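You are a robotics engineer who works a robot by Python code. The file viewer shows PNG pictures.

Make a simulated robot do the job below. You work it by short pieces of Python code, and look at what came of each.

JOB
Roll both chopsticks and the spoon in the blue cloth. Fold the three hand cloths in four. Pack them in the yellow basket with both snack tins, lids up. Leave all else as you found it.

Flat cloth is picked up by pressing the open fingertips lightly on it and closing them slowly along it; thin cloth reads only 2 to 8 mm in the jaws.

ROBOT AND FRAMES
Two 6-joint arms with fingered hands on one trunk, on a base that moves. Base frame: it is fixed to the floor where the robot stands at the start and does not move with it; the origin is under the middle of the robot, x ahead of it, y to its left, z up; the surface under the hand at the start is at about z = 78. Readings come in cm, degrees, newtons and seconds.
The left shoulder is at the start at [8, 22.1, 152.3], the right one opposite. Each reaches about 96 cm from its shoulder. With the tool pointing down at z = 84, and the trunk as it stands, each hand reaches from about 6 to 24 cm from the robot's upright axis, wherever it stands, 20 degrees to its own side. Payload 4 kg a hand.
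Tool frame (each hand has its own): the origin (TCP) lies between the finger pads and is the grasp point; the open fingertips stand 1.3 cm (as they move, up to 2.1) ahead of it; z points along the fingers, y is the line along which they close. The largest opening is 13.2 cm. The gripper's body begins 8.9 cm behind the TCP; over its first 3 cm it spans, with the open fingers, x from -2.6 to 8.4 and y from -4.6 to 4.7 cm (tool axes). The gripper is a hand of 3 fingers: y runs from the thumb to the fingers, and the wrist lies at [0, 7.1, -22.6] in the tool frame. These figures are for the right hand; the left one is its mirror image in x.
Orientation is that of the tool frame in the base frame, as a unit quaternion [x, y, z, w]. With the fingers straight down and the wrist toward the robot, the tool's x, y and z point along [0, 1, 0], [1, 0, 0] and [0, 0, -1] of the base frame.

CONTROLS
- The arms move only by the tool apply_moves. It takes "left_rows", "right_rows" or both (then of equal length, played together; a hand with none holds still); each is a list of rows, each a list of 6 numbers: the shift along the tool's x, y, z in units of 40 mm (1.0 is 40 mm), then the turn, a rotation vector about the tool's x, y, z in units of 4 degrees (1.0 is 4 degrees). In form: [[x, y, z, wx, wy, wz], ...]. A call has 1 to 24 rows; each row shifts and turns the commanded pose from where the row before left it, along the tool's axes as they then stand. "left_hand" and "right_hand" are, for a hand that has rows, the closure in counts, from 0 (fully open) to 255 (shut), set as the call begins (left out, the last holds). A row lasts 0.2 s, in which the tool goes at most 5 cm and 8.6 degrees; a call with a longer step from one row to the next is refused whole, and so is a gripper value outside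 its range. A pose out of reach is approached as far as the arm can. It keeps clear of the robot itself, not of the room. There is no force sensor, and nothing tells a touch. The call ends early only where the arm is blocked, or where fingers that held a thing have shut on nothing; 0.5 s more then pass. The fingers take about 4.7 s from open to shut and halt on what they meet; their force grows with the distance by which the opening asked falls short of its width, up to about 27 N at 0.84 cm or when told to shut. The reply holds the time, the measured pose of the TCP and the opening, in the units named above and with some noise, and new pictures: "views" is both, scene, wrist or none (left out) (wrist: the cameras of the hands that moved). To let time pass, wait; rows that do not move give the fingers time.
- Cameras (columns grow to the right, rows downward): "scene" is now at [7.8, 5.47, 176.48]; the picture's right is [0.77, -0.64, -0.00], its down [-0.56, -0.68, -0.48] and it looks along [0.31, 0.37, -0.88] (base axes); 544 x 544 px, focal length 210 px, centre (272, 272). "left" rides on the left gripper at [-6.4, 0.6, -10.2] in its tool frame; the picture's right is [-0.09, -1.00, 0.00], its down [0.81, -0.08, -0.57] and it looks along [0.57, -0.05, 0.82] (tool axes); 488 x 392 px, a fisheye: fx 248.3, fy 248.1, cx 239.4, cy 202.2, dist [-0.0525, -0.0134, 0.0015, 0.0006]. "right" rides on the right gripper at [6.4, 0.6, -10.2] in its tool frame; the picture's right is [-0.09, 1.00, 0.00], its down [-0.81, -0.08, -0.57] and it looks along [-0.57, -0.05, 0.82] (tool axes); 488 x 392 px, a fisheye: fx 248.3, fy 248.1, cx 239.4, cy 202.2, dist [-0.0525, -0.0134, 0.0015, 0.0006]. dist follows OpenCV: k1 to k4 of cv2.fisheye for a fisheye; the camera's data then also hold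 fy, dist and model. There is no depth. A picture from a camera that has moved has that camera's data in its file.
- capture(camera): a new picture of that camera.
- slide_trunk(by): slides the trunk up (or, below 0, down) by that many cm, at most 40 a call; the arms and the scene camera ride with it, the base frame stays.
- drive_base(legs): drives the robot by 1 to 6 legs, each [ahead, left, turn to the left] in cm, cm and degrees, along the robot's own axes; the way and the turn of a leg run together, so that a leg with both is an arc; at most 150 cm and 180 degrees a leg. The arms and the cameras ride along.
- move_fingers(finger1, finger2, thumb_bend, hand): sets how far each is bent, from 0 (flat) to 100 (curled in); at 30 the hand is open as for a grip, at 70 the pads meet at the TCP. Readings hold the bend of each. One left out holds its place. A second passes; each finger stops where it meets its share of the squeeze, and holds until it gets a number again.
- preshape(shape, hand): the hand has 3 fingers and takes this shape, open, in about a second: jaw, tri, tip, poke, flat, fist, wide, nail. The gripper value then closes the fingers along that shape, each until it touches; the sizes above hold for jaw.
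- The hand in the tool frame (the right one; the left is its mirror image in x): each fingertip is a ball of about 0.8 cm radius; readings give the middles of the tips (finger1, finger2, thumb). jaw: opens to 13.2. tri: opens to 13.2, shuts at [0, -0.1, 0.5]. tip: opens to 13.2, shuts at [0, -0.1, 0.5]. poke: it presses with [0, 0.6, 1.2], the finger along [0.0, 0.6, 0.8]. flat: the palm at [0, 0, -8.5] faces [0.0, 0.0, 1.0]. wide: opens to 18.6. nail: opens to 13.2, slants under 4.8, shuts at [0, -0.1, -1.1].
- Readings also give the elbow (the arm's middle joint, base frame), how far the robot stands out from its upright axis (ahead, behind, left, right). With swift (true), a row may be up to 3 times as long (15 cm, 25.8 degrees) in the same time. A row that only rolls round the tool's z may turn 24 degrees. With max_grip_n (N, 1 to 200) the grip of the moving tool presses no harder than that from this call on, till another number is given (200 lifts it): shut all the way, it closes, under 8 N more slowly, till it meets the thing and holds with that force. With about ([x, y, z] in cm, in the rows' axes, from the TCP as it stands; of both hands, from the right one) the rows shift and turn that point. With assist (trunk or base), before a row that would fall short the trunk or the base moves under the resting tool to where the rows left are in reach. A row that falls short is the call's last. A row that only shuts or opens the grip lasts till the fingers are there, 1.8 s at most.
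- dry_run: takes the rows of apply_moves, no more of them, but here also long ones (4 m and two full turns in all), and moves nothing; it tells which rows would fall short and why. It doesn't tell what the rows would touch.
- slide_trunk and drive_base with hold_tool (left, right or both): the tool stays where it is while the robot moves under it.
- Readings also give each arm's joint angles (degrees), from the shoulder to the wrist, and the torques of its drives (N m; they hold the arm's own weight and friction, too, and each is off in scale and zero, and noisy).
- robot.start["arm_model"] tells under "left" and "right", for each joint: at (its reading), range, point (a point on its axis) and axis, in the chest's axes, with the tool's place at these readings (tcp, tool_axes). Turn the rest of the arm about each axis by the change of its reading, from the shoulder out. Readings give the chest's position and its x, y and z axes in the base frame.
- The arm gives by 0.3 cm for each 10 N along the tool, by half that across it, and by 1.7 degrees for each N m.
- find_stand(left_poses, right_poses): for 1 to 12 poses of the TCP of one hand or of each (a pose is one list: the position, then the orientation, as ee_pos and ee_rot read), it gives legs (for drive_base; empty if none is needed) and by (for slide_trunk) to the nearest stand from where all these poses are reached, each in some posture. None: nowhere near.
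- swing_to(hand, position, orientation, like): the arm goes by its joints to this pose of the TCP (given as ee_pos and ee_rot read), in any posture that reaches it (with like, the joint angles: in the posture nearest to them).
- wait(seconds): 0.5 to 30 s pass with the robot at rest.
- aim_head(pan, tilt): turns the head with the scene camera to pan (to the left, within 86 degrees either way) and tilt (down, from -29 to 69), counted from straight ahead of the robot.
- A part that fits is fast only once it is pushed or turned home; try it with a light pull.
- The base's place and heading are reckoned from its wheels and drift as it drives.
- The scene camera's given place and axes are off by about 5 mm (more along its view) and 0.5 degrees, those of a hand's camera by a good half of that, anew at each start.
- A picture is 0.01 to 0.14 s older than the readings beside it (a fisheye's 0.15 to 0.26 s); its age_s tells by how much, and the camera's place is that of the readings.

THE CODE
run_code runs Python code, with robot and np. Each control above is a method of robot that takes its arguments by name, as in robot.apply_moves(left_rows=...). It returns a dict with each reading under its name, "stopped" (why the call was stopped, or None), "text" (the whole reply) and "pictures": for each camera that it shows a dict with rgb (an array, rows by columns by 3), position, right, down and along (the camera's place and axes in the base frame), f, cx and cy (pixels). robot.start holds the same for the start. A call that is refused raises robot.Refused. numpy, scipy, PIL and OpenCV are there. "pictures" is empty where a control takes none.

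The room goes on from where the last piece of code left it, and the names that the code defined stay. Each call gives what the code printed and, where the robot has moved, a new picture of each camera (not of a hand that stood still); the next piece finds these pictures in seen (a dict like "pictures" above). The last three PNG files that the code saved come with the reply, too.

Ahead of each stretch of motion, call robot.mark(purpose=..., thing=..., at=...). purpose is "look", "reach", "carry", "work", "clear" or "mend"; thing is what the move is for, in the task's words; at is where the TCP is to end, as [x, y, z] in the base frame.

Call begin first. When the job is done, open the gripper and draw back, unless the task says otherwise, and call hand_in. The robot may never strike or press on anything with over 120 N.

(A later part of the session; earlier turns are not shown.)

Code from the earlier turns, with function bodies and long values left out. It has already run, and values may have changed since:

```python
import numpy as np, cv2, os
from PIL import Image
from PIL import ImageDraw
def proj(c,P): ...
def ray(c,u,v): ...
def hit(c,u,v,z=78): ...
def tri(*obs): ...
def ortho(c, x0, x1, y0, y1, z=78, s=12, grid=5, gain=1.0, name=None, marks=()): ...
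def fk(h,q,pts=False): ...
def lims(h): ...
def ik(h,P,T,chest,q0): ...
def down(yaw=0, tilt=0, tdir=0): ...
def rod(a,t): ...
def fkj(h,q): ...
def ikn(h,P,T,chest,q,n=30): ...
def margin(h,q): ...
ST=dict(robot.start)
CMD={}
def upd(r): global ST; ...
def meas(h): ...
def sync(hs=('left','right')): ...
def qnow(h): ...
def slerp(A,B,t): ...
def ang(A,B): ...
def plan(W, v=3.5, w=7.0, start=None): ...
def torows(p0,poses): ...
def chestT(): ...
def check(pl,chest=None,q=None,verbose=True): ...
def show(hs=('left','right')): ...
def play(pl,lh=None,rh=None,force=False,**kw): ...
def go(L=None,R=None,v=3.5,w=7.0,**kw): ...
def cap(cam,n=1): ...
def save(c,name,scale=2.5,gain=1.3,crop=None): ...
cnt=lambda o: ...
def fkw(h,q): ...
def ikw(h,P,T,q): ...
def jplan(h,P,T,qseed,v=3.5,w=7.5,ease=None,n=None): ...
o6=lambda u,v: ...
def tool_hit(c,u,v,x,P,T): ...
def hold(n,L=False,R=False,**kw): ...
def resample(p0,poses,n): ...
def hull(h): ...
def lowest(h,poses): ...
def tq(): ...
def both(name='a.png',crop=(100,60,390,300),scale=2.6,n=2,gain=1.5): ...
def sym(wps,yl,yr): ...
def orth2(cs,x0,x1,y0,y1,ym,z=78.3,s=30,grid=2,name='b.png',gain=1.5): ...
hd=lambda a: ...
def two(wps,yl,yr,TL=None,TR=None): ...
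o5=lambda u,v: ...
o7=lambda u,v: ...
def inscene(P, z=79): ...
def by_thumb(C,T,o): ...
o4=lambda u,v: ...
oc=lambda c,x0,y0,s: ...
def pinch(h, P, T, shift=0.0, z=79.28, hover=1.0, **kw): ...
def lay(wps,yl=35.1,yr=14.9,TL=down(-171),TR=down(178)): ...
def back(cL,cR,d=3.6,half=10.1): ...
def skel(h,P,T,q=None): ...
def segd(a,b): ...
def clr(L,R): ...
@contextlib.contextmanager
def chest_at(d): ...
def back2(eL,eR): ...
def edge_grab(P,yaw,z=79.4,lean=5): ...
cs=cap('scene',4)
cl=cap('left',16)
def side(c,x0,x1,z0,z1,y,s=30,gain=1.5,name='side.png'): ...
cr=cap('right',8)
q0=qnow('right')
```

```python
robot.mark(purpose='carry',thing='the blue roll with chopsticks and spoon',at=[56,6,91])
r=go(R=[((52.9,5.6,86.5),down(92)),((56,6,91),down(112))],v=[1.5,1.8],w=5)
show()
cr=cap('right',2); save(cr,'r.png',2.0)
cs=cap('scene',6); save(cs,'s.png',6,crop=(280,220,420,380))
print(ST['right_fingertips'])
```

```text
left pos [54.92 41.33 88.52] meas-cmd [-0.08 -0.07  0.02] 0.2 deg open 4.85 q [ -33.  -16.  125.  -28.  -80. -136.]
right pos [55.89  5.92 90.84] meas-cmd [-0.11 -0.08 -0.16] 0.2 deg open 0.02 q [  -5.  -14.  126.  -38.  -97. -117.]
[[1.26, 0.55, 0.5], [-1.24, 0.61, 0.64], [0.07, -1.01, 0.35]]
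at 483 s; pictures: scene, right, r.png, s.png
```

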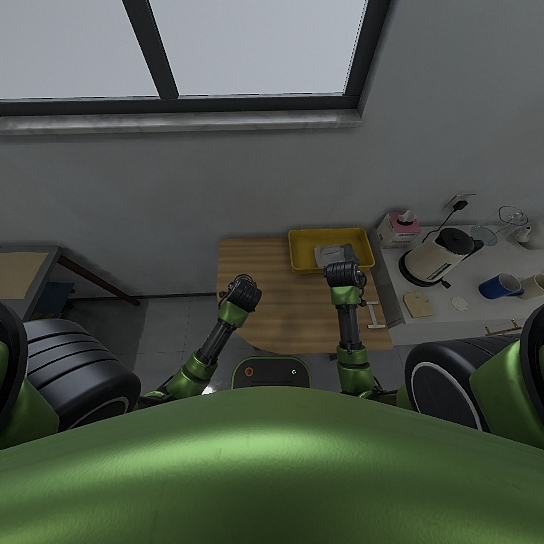

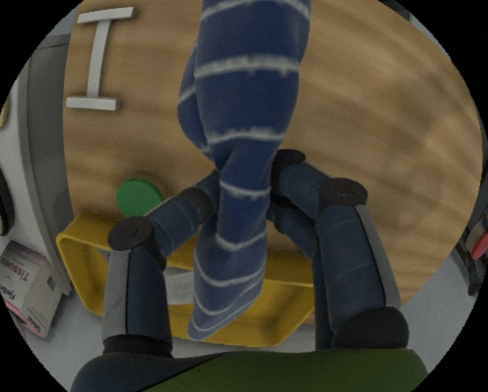

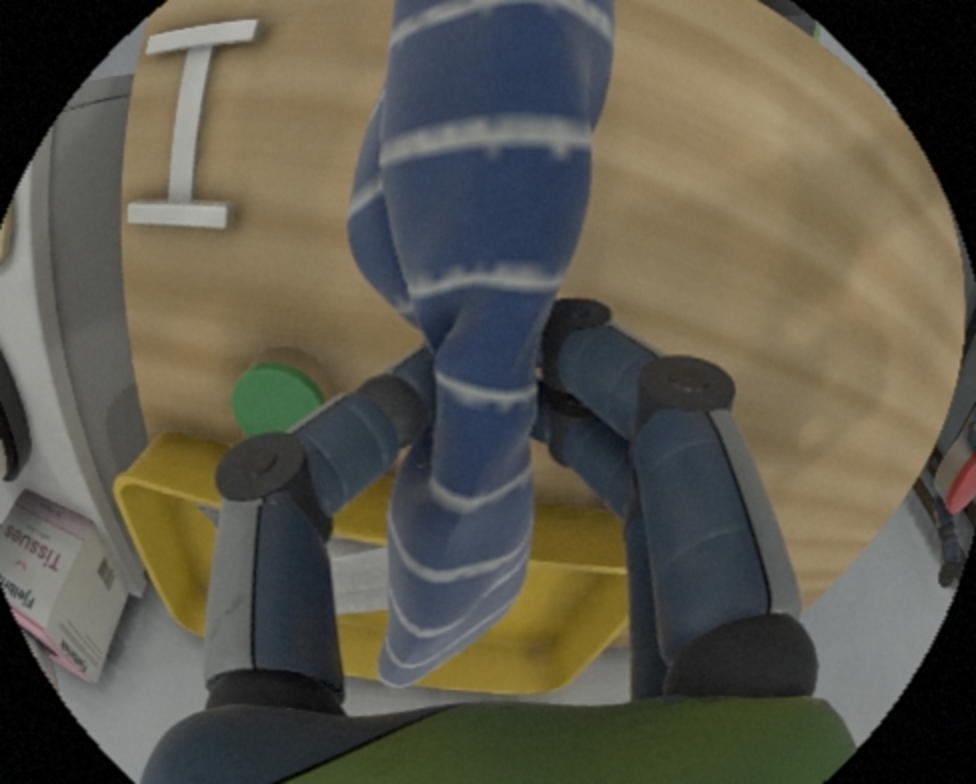

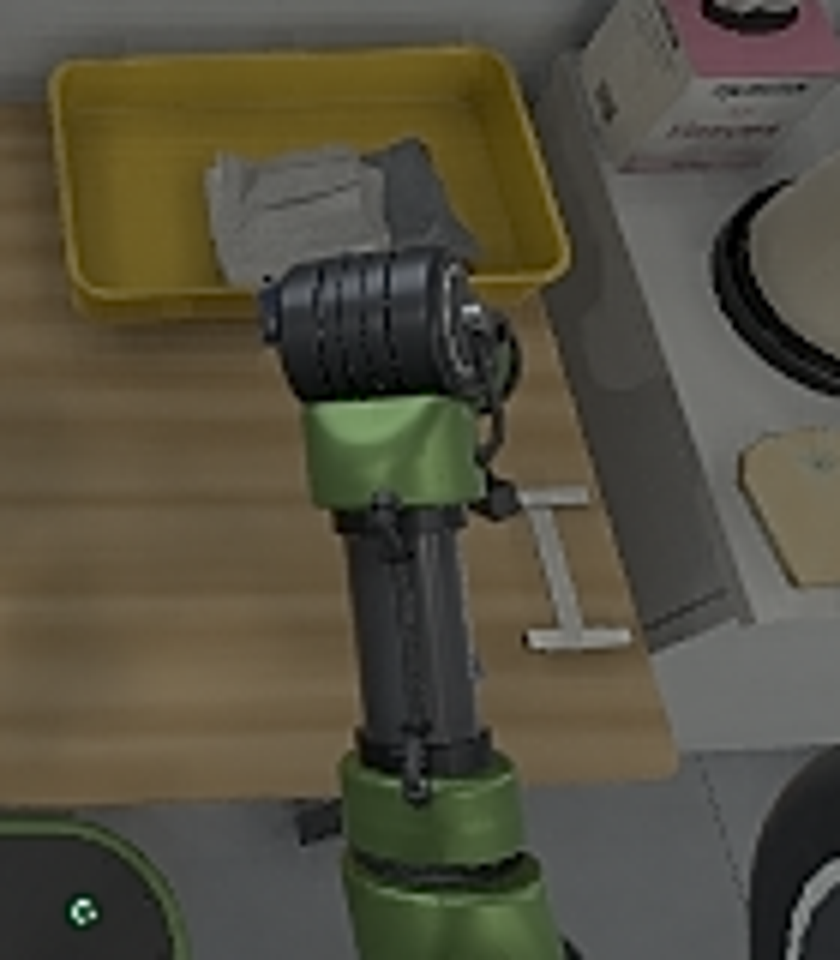

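```python
with chest_at(np.array([0,-14,0])):
    q,e=ikw('right',*CMD['right'],qnow('right')); print(q.round(),margin('right',q).round(),e)
    clr((CMD['left'][0]+[0,-14,0],CMD['left'][1]),CMD['right'])
    clr(CMD['left'],CMD['right'])
```

```text
[ -31.   -6.  119.  -44. -113. -100.] [ 76.  60.  28. 120.   2.  72.] 0.0015250616768524784
qL [ -32.  -16.  124.  -27.  -79. -137.] m 23.0 e0.0 qR [ -31.   -6.  119.  -44. -113. -100.] m 2.0 e0.0 [(np.float64(14.4), 'body', 'body'), (np.float64(14.4), 'body', 'wrist'), (np.float64(14.4), 'fore', 'body')]
qL [  -0.  -23.  129.   -9.  -68. -166.] m 6.0 e0.0 qR [ -31.   -6.  119.  -44. -113. -100.] m 2.0 e0.0 [(np.float64(27.8), 'body', 'body'), (np.float64(27.8), 'body', 'wrist'), (np.float64(27.8), 'fore', 'body')]
at 483 s; pictures: none, as the robot has not moved
```

```python
robot.mark(purpose='carry',thing='the blue roll to the far side of the basket',at=[56,6,91])
r=upd(robot.drive_base(legs=[[0,-13.5,0]],hold_tool='both')); print(r['text'][:900]); 
show(); sync()
cs=cap('scene',6); ortho(cs,30,100,-25,55,z=79,s=12,gain=1.2,name='s.png')
cr=cap('right',2); save(cr,'r.png',2.0)
```

```text
clock: 487.9
left_ee_pos: [54.8, 41.86, 88.54]
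left_ee_rot: [0.783, -0.622, -0.002, 0.0]
left_opening: 4.85
left_shape: jaw
left_bend: [56.0, 56.0, 55.0]
left_fingertips: [[-1.24, 3.22, 0.5], [1.2, 3.14, 0.52], [-0.02, -3.21, 0.4]]
left_joint angles: [-2.7, -23.2, 0.0, 129.8, -11.0, -68.1, -163.6]
left_joint torques: [-0.43, 1.23, 0.02, 7.94, -0.17, 0.55, 0.1]
left_elbow: [14.0, 41.8, 105.1]
right_ee_pos: [55.86, 6.59, 90.92]
right_ee_rot: [-0.191, 0.982, 0.002, 0.001]
right_opening: 0.02
right_shape: jaw
right_bend: [71.0, 71.0, 68.0]
right_fingertips: [[1.26, 0.55, 0.5], [-1.24, 0.61, 0.64], [0.07, -1.01, 0.35]]
right_joint angles: [-29.8, -7.0, 0.0, 120.6, -43.4, -112.6, -100.0]
right_joint torques: [0.13, 7.1, -1.53, 6.27, -0.58, -0.38, 0.15]
right_elbow: [24.6, -3.3, 103.3]
trunk travel left (down, up): [-66.3, 17.7]
robot x, y, heading: [17.26, 19.22, -0.1]
stands out: [45.0, 29.0,
left pos [54.8  41.86 88.54] meas-cmd [-0.2   0.46  0.04] 0.2 deg open 4.85 q [  -3.  -23.  130.  -11.  -68. -164.]
right pos [55.86  6.59 90.92] meas-cmd [-0.14  0.59 -0.08] 0.3 deg open 0.02 q [ -30.   -7.  121.  -43. -113. -100.]
at 489 s; pictures: scene, right, left, s.png, r.png
```

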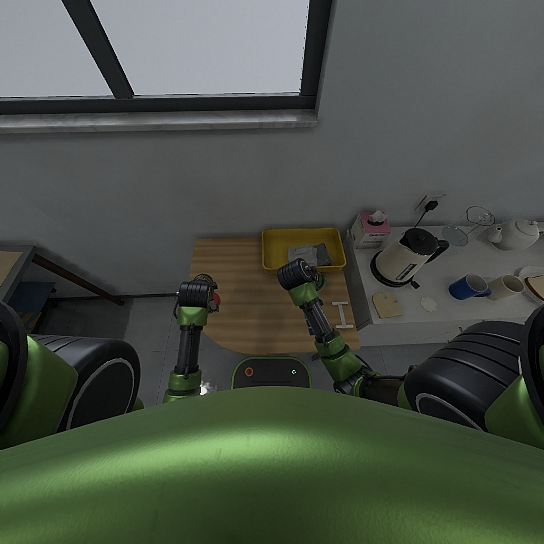

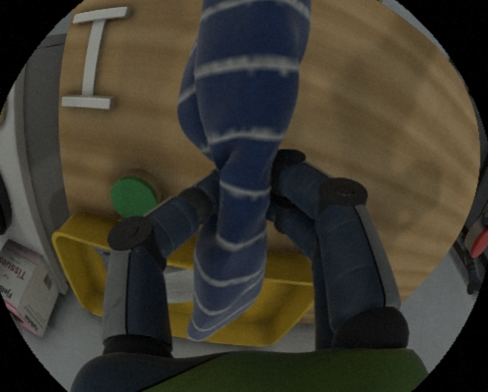

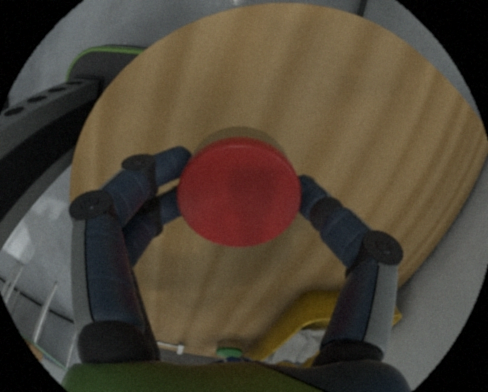

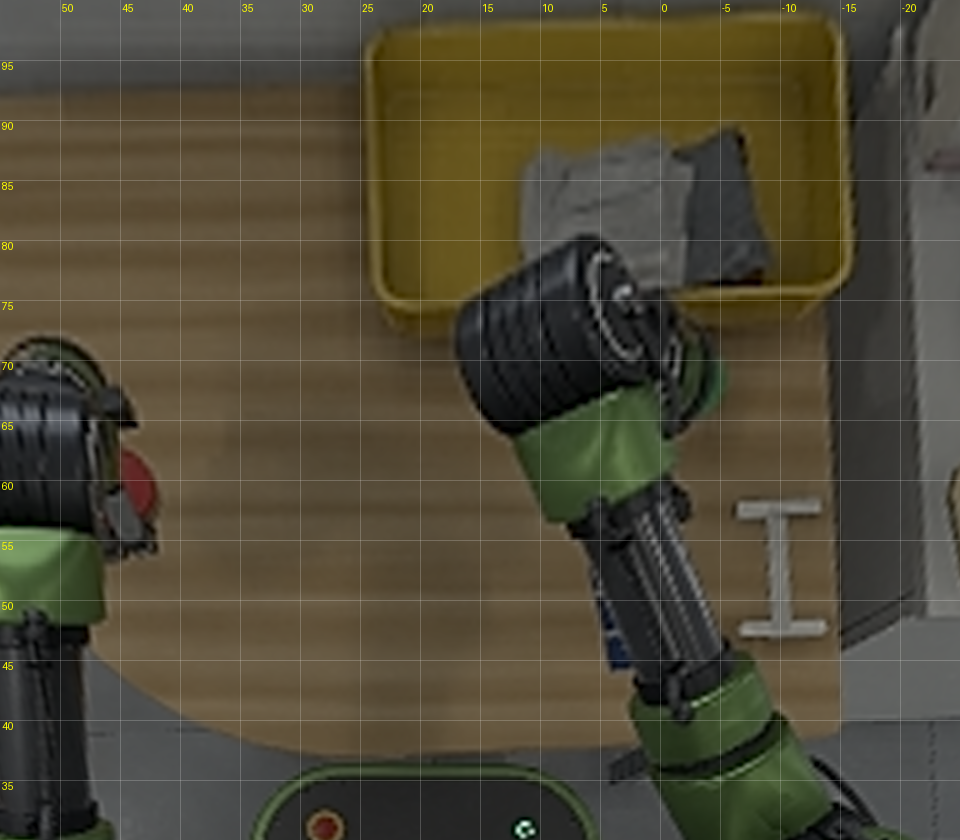

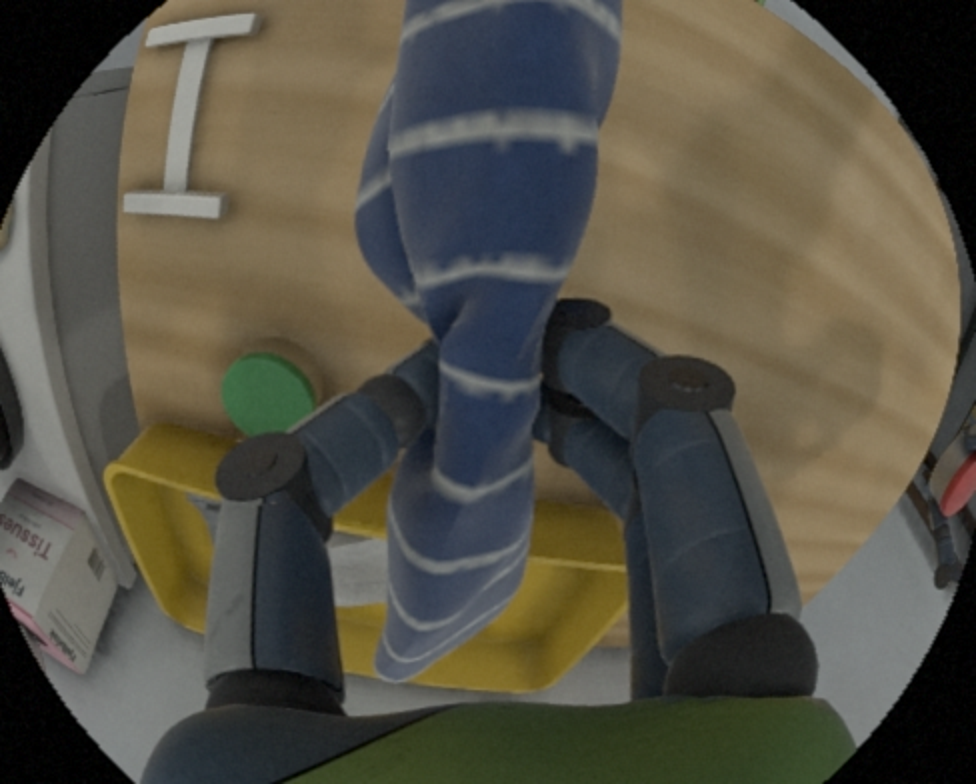

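```python
W={'right':[((66,6.2,91.3),down(135,2,180)),((78,5.6,91.3),down(164,6,180)),((86,5.2,90.5),down(179,9,180))]}
pl=plan(W,2.4,4.5); check(pl)
clr(CMD['left'],W['right'][0])
robot.mark(purpose='carry',thing='the blue roll with chopsticks and spoon',at=[86,5.2,90.5])
r=play(pl)
show()
cs=cap('scene',8); save(cs,'s.png',8,crop=(245,190,365,290))
cr=cap('right',3); save(cr,'r.png',2.2)
cl=cap('left',6); save(cl,'l.png',4,crop=(200,230,440,392))
```

```text
check right 17 rows; margins [ 78.  61.  29. 121.   6.   4.] err 0.00 max dq 5 end q [ -10.   21.   82.  -10.  -55. -168.]
qL [  -2.  -23.  129.  -11.  -68. -164.] m 8.0 e0.0 qR [ -22.    2.  111.  -37.  -92. -121.] m 23.0 e0.0 [(np.float64(31.5), 'fore', 'body'), (np.float64(31.5), 'fore', 'fore'), (np.float64(31.5), 'fore', 'wrist')]
left pos [54.8  41.86 88.54] meas-cmd [0. 0. 0.] 0.0 deg open 4.85 q [  -3.  -23.  130.  -11.  -68. -164.]
right pos [86.03  5.18 90.45] meas-cmd [ 0.03 -0.02 -0.05] 0.1 deg open 0.02 q [ -10.   20.   84.  -10.  -56. -168.]
at 493 s; pictures: scene, right, s.png, r.png, l.png
```

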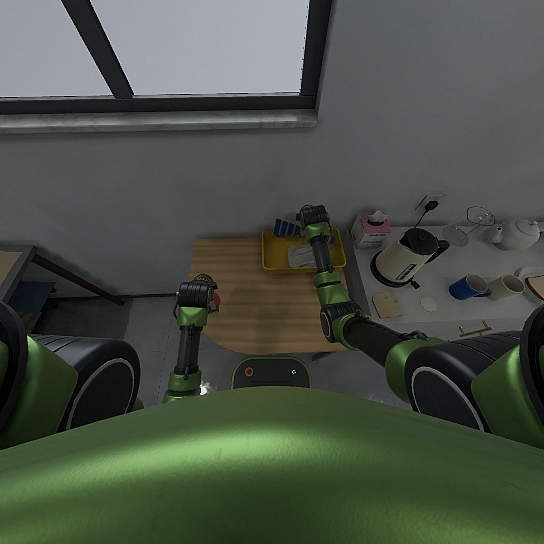

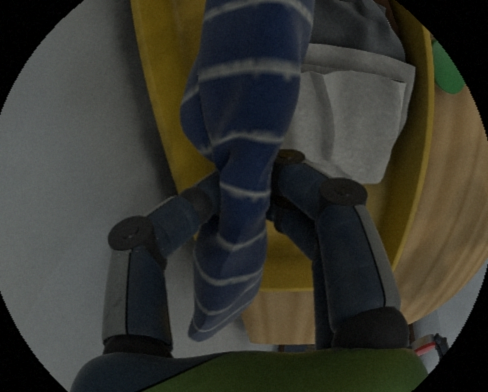

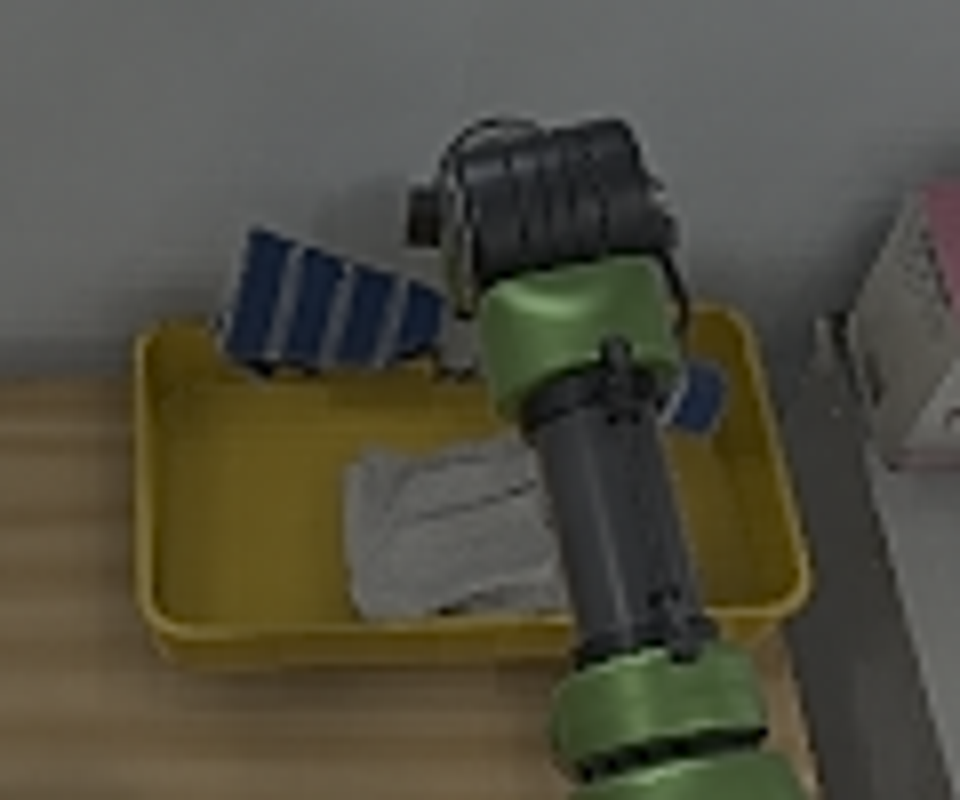

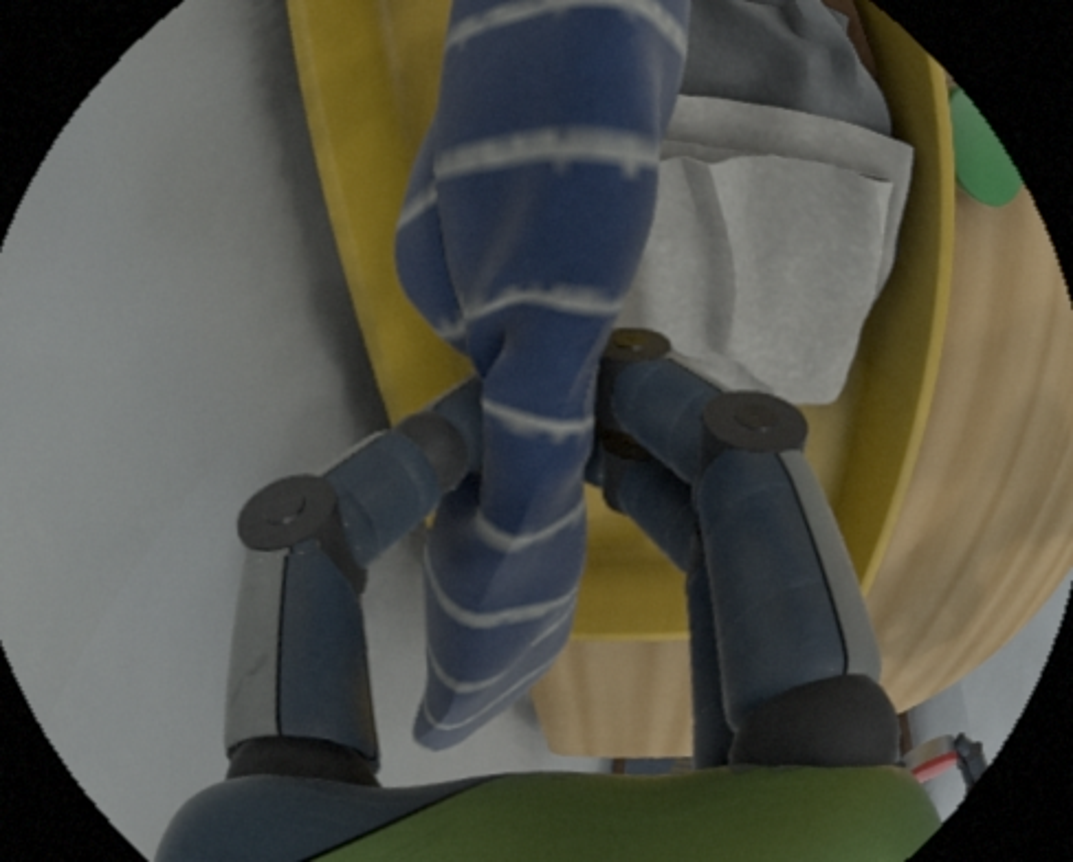

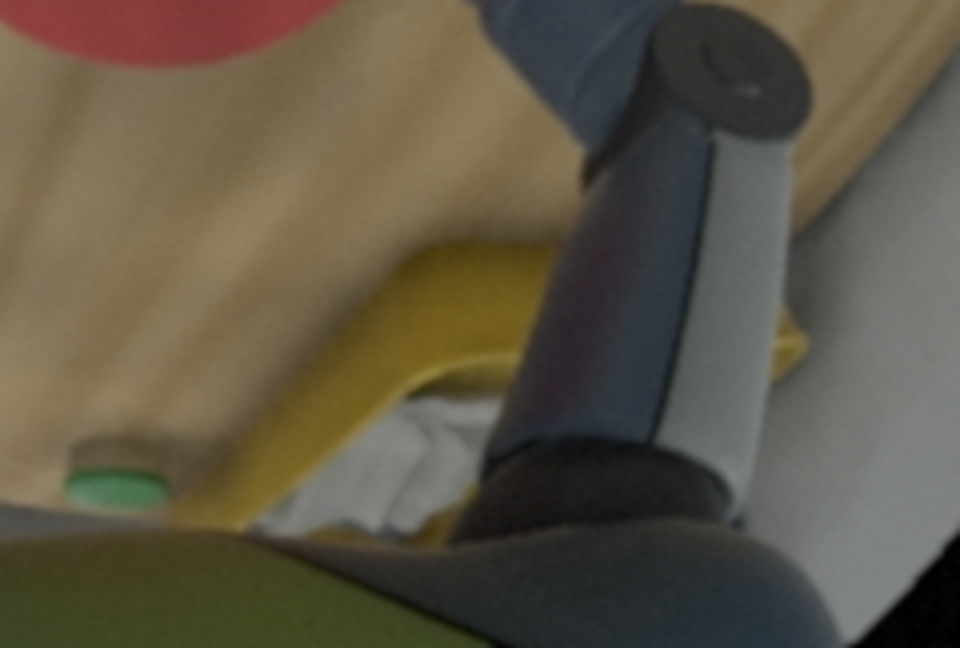

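```python
print(tri((cs,276.9,218.75),(cr,195.5,340)))
print(tri((cs,272.75,233.1),(cr,249,300)))
for z in (84,86,88,90): print(z,hit(cs,335.5,238,z).round(1),hit(cs,333,244,z).round(1))
P,T=meas('right')
for nm,(u,v),xt in (('thumb knuckle outer',(108,238),0.6),('finger knuckle outer',(367,193),1.9),('thumb dip',(185,195),.6),('finger dip',(304,156),1.9)):
    w=T.T@ray(cr,u,v); p=T.T@(np.array(cr['position'])-P); print(nm,(p+w*(xt-p[0])/w[0]).round(1))
ortho(cr,70,98,-16,28,z=83.7,s=22,grid=2,gain=1.5,name='ro.png')
ortho(cs,70,98,-16,28,z=83.7,s=22,grid=2,gain=1.5,name='so.png')
```

```text
(array([90.79401612, 16.98836087, 93.99986083]), [array([-0.,  1.]), array([-4.5,  2.2])])
(array([87.35593151, 18.70947215, 88.44337975]), [array([0.2, 0.8]), array([-3.1,  2.2])])
84 [ 88.3 -11.2  84. ] [84.9 -9.5 84. ]
86 [ 86.8 -10.5  86. ] [83.4 -8.8 86. ]
88 [85.3 -9.7 88. ] [82.  -8.1 88. ]
90 [83.8 -8.9 90. ] [80.6 -7.4 90. ]
thumb knuckle outer [ 0.6 -5.4 -3.7]
finger knuckle outer [ 1.9  4.5 -3.7]
thumb dip [ 0.6 -2.5 -0.9]
finger dip [ 1.9  2.9 -0.5]
at 493 s; pictures: ro.png, so.png
```

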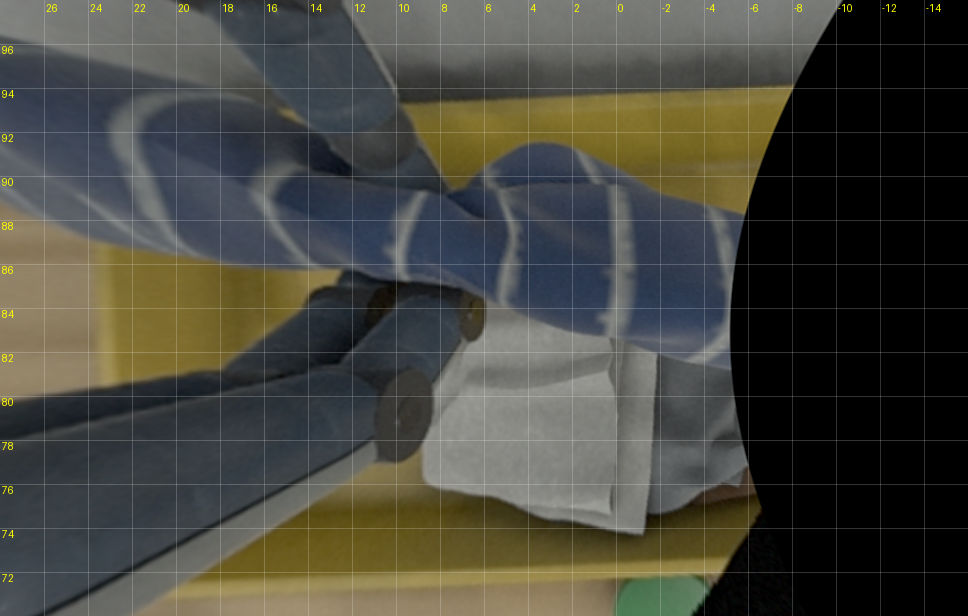

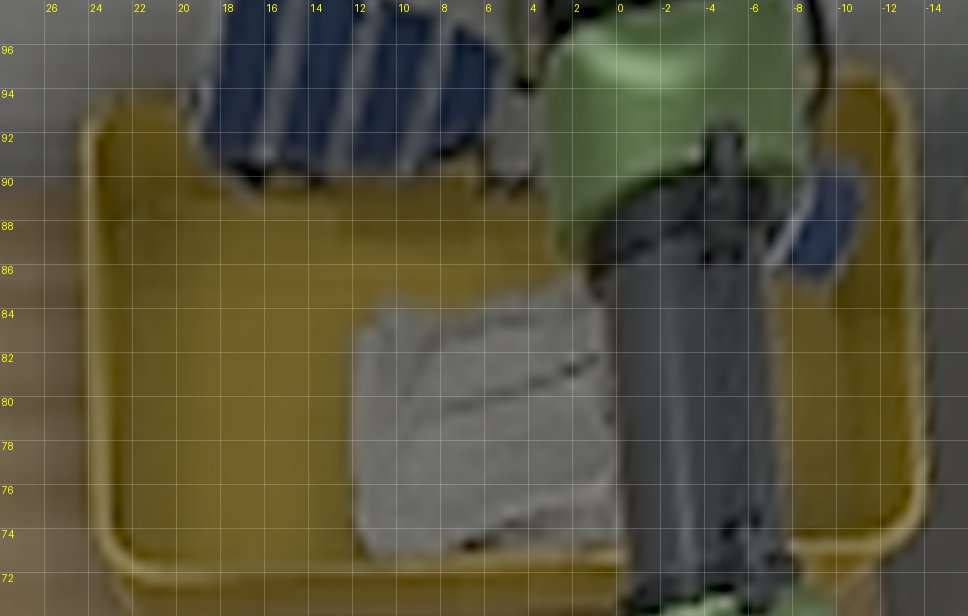

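```python
q0=qnow('right')
for P in ((86.5,6,85),(87.3,6,80.6)):
  for yaw in (183,187,190):
    for tilt,tdir in ((9,180),(11,150),(13,135),(15,160),(16,145)):
        q,e=ikw('right',P,down(yaw,tilt,tdir),q0); print(P,yaw,tilt,tdir,q.round(),margin('right',q).min().round(),round(e,2))
```

```text
(86.5, 6, 85) 183 9 180 [ -10.   21.   73.   -8.  -46. -171.] 1.0 0.01
(86.5, 6, 85) 183 11 150 [ -12.   22.   72.  -16.  -46. -167.] 5.0 0.01
(86.5, 6, 85) 183 13 135 [ -14.   23.   70.  -20.  -47. -166.] 6.0 0.0
(86.5, 6, 85) 183 15 160 [ -12.   19.   74.  -17.  -42. -166.] 6.0 0.0
(86.5, 6, 85) 183 16 145 [ -14.   20.   73.  -23.  -43. -164.] 8.0 0.0
(86.5, 6, 85) 187 9 180 [  -9.   21.   73.   -3.  -45. -177.] -5.0 0.01
(86.5, 6, 85) 187 11 150 [ -12.   22.   72.  -11.  -46. -174.] -2.0 0.01
(86.5, 6, 85) 187 13 135 [ -13.   23.   71.  -16.  -47. -172.] 0.0 0.01
(86.5, 6, 85) 187 15 160 [ -12.   19.   75.  -13.  -41. -172.] -0.0 0.01
(86.5, 6, 85) 187 16 145 [ -13.   20.   73.  -18.  -43. -170.] 2.0 0.0
(86.5, 6, 85) 190 9 180 [  -9.   21.   73.   -0.  -45. -182.] -10.0 0.0
(86.5, 6, 85) 190 11 150 [ -11.   22.   72.   -8.  -46. -178.] -6.0 0.01
(86.5, 6, 85) 190 13 135 [ -13.   22.   71.  -13.  -46. -176.] -4.0 0.01
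(86.5, 6, 85) 190 15 160 [ -11.   19.   75.   -9.  -41. -178.] -6.0 0.01
(86.5, 6, 85) 190 16 145 [ -13.   20.   73.  -15.  -43. -175.] -3.0 0.01
(87.3, 6, 80.6) 183 9 180 [ -10.   24.   61.   -9.  -37. -169.] 3.0 0.0
(87.3, 6, 80.6) 183 11 150 [ -12.   24.   60.  -18.  -38. -164.] 8.0 0.0
(87.3, 6, 80.6) 183 13 135 [ -13.   25.   59.  -24.  -39. -161.] 11.0 0.0
(87.3, 6, 80.6) 183 15 160 [ -12.   22.   63.  -21.  -33. -161.] 11.0 0.0
(87.3, 6, 80.6) 183 16 145 [ -14.   23.   61.  -27.  -35. -158.] 14.0 0.0
(87.3, 6, 80.6) 187 9 180 [  -9.   24.   62.   -4.  -37. -176.] -4.0 0.0
(87.3, 6, 80.6) 187 11 150 [ -11.   24.   61.  -13.  -37. -171.] 1.0 0.0
(87.3, 6, 80.6) 187 13 135 [ -13.   25.   59.  -19.  -38. -168.] 4.0 0.0
(87.3, 6, 80.6) 187 15 160 [ -12.   21.   64.  -15.  -33. -169.] 3.0 0.0
(87.3, 6, 80.6) 187 16 145 [ -13.   23.   62.  -22.  -35. -166.] 6.0 0.0
(87.3, 6, 80.6) 190 9 180 [  -9.   24.   62.   -0.  -37. -182.] -10.0 0.0
(87.3, 6, 80.6) 190 11 150 [ -11.   24.   61.  -10.  -37. -177.] -5.0 0.0
(87.3, 6, 80.6) 190 13 135 [ -12.   25.   60.  -16.  -38. -173.] -1.0 0.0
(87.3, 6, 80.6) 190 15 160 [ -11.   21.   64.  -11.  -32. -175.] -3.0 0.0
(87.3, 6, 80.6) 190 16 145 [ -13.   23.   62.  -18.  -34. -172.] 0.0 0.0
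at 493 s; pictures: none, as the robot has not moved
```

```python
Tp=down(186,13,140)
W={'right':[((86.3,6.1,87.3),down(183,12,148)),((86.8,6.5,84.2),Tp),((87.3,6.5,82.4),Tp)]}
pl=plan(W,[1.6,1.2,0.7],4); check(pl)
robot.mark(purpose='carry',thing='the blue roll with chopsticks and spoon',at=[87.3,6.5,82.4])
r=play(pl)
show()
cs=cap('scene',8); save(cs,'s.png',8,crop=(245,190,365,290))
cr=cap('right',3); save(cr,'r.png',2.2,gain=1.6)
```

```text
check right 9 rows; margins [ 94.  87.  62. 145.  62.   3.] err 0.01 max dq 3 end q [ -13.   24.   64.  -19.  -41. -167.]
left pos [54.8  41.86 88.54] meas-cmd [0. 0. 0.] 0.0 deg open 4.85 q [  -3.  -23.  130.  -11.  -68. -164.]
right pos [87.26  6.5  82.34] meas-cmd [-0.04  0.   -0.06] 0.2 deg open 0.02 q [ -13.   23.   65.  -18.  -41. -168.]
at 496 s; pictures: scene, right, s.png, r.png
```

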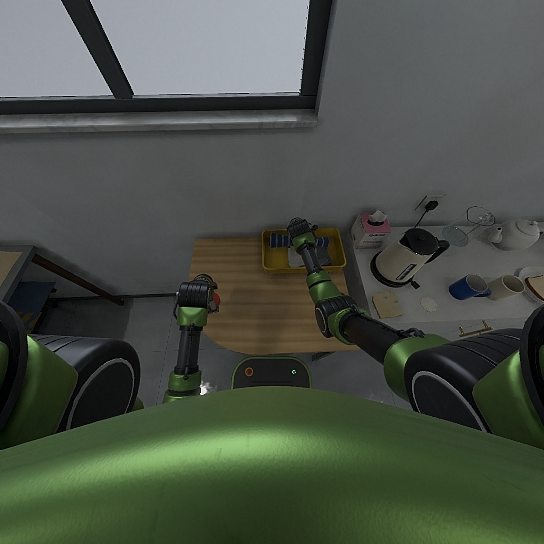

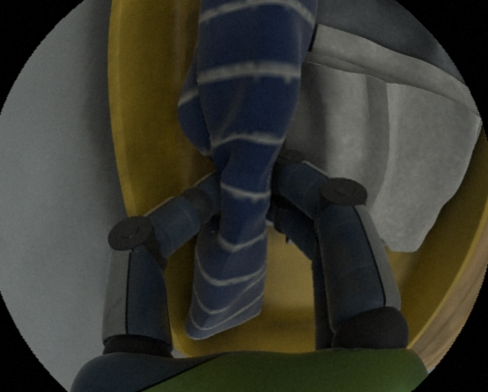

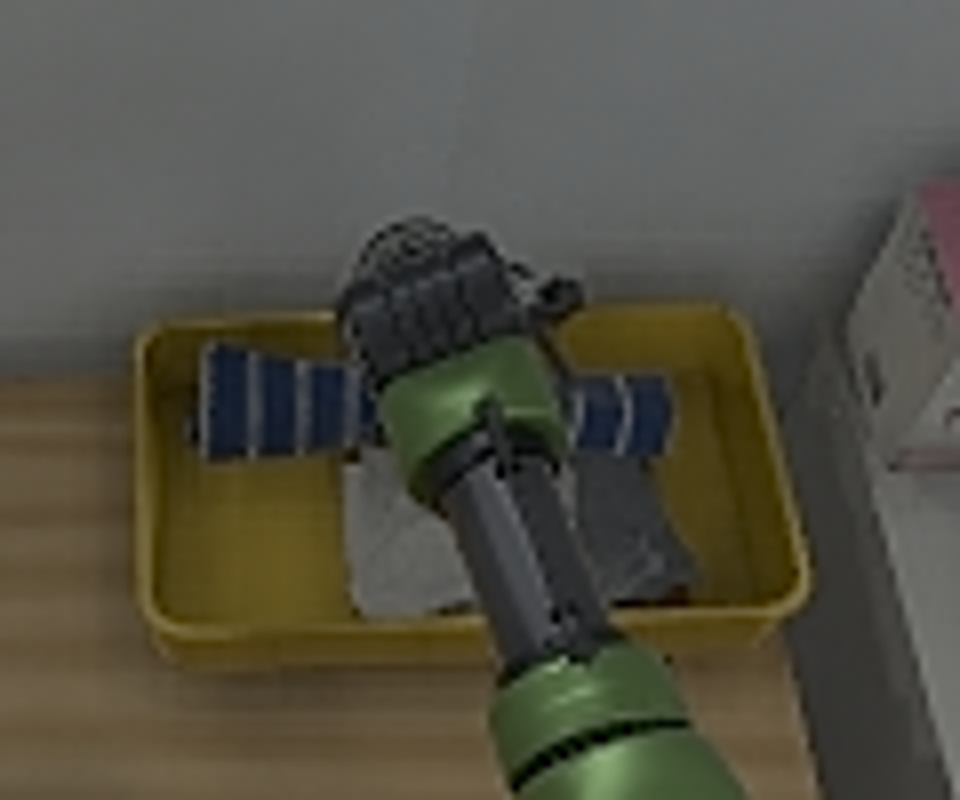

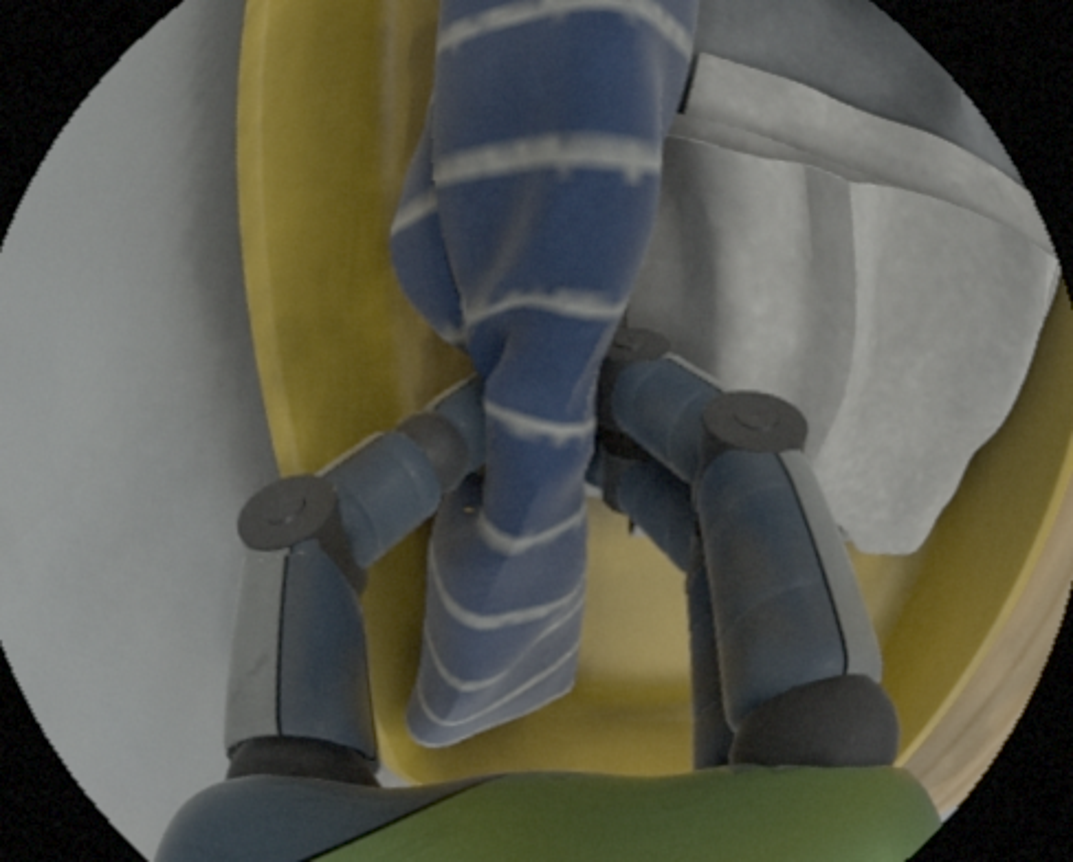

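```python
Tp2=down(184.5,12,153)
pl=plan({'right':[((87.8,6.5,80.9),Tp2)]},0.55,2); check(pl)
robot.mark(purpose='carry',thing='the blue roll with chopsticks and spoon',at=[87.8,6.5,80.9])
r=play(pl); show(['right'])
robot.mark(purpose='clear',thing='the blue roll',at=[87.8,6.5,81.5])
pl=plan({'right':[((87.9,6.5,81.5),Tp2)]},0.09,2)
r=play(pl,rh=cnt(4.0)); show(['right']); print(ST['right_fingertips'])
cs=cap('scene',8); save(cs,'s.png',8,crop=(245,190,365,290))
cr=cap('right',3); save(cr,'r.png',2.2,gain=1.6)
```

```text
check right 3 rows; margins [ 94.  90.  58. 146.  76.   5.] err 0.01 max dq 3 end q [ -12.   25.   60.  -18.  -36. -165.]
right pos [87.77  6.53 80.81] meas-cmd [-0.03  0.03 -0.09] 0.2 deg open 0.0 q [ -12.   24.   62.  -17.  -37. -166.]
right pos [87.86  6.55 81.37] meas-cmd [-0.04  0.05 -0.13] 0.2 deg open 4.03 q [ -12.   24.   63.  -17.  -38. -166.]
[[1.23, 2.75, 0.48], [-1.22, 2.8, 0.52], [-0.01, -2.95, 0.42]]
at 499 s; pictures: scene, right, s.png, r.png
```

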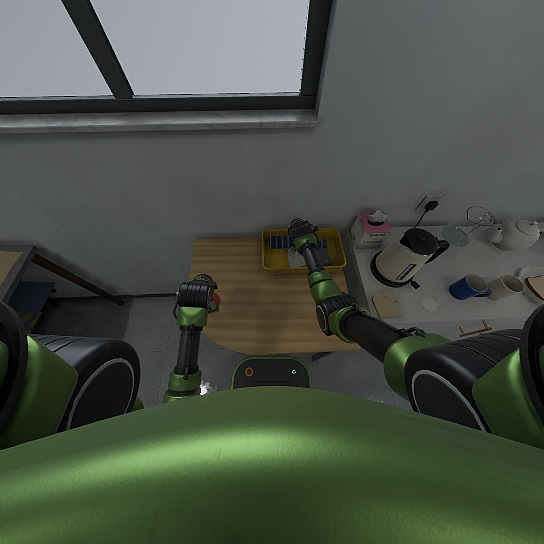

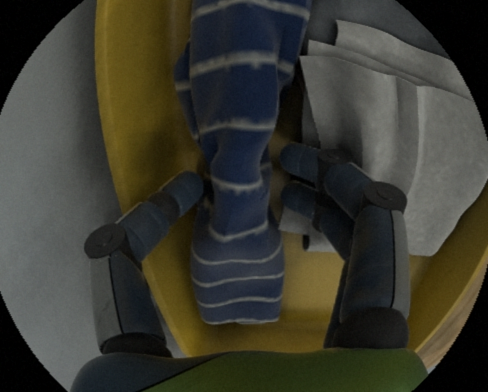

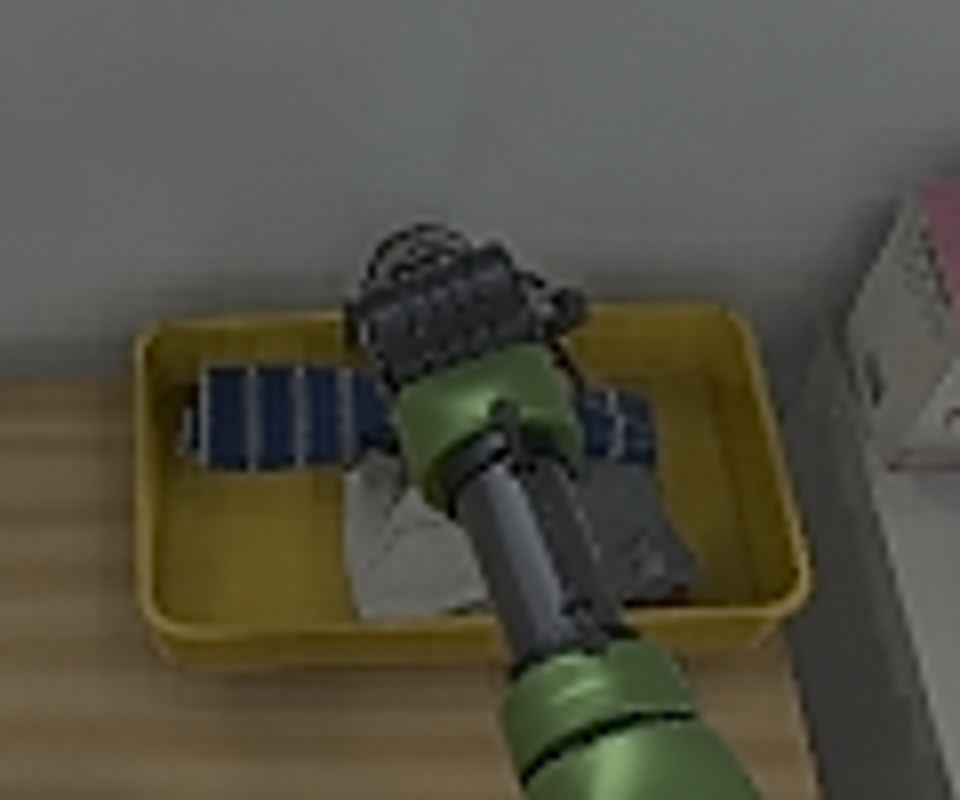

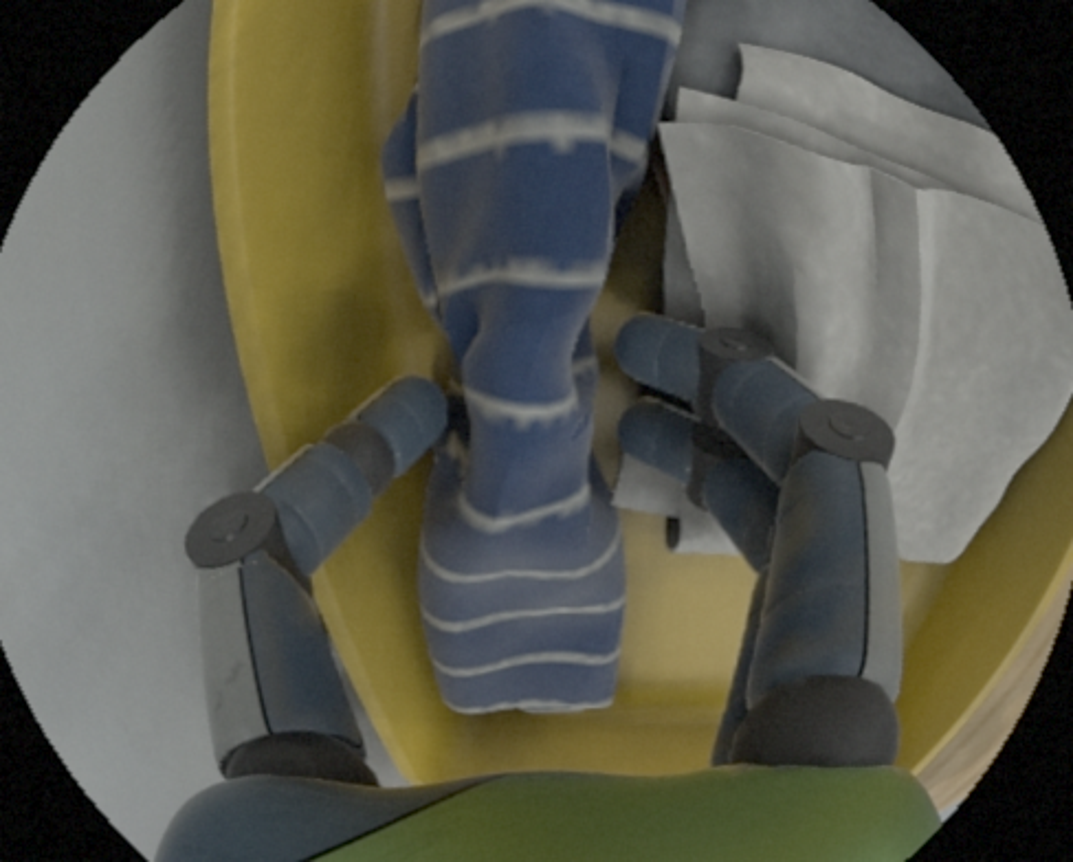

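```python
W={'right':[((87.4,6.7,84.0),Tp2),((85.5,6.2,88.3),down(178,9,160)),((79,3.5,90),down(150,4,160))]}
pl=plan(W,[1.3,2.3,3.0],7); check(pl)
robot.mark(purpose='clear',thing='the blue roll, on the way to the green snack tin',at=[79,3.5,90])
r=play(pl,rh=cnt(4.0)); show(['right'])
cs=cap('scene',8); save(cs,'s.png',8,crop=(245,190,365,290))
cr=cap('right',4); save(cr,'r.png',2.2,gain=1.6)
ortho(cr,62,98,-16,28,z=79.5,s=22,grid=2,gain=1.5,name='ro.png')
```

```text
check right 10 rows; margins [ 94.  82.  56. 135.  42.   4.] err 0.00 max dq 6 end q [ -13.   16.   91.  -29.  -73. -137.]
right pos [78.97  3.56 89.94] meas-cmd [-0.03  0.06 -0.06] 0.3 deg open 4.03 q [ -13.   15.   92.  -29.  -74. -137.]
at 501 s; pictures: scene, right, s.png, r.png, ro.png
```

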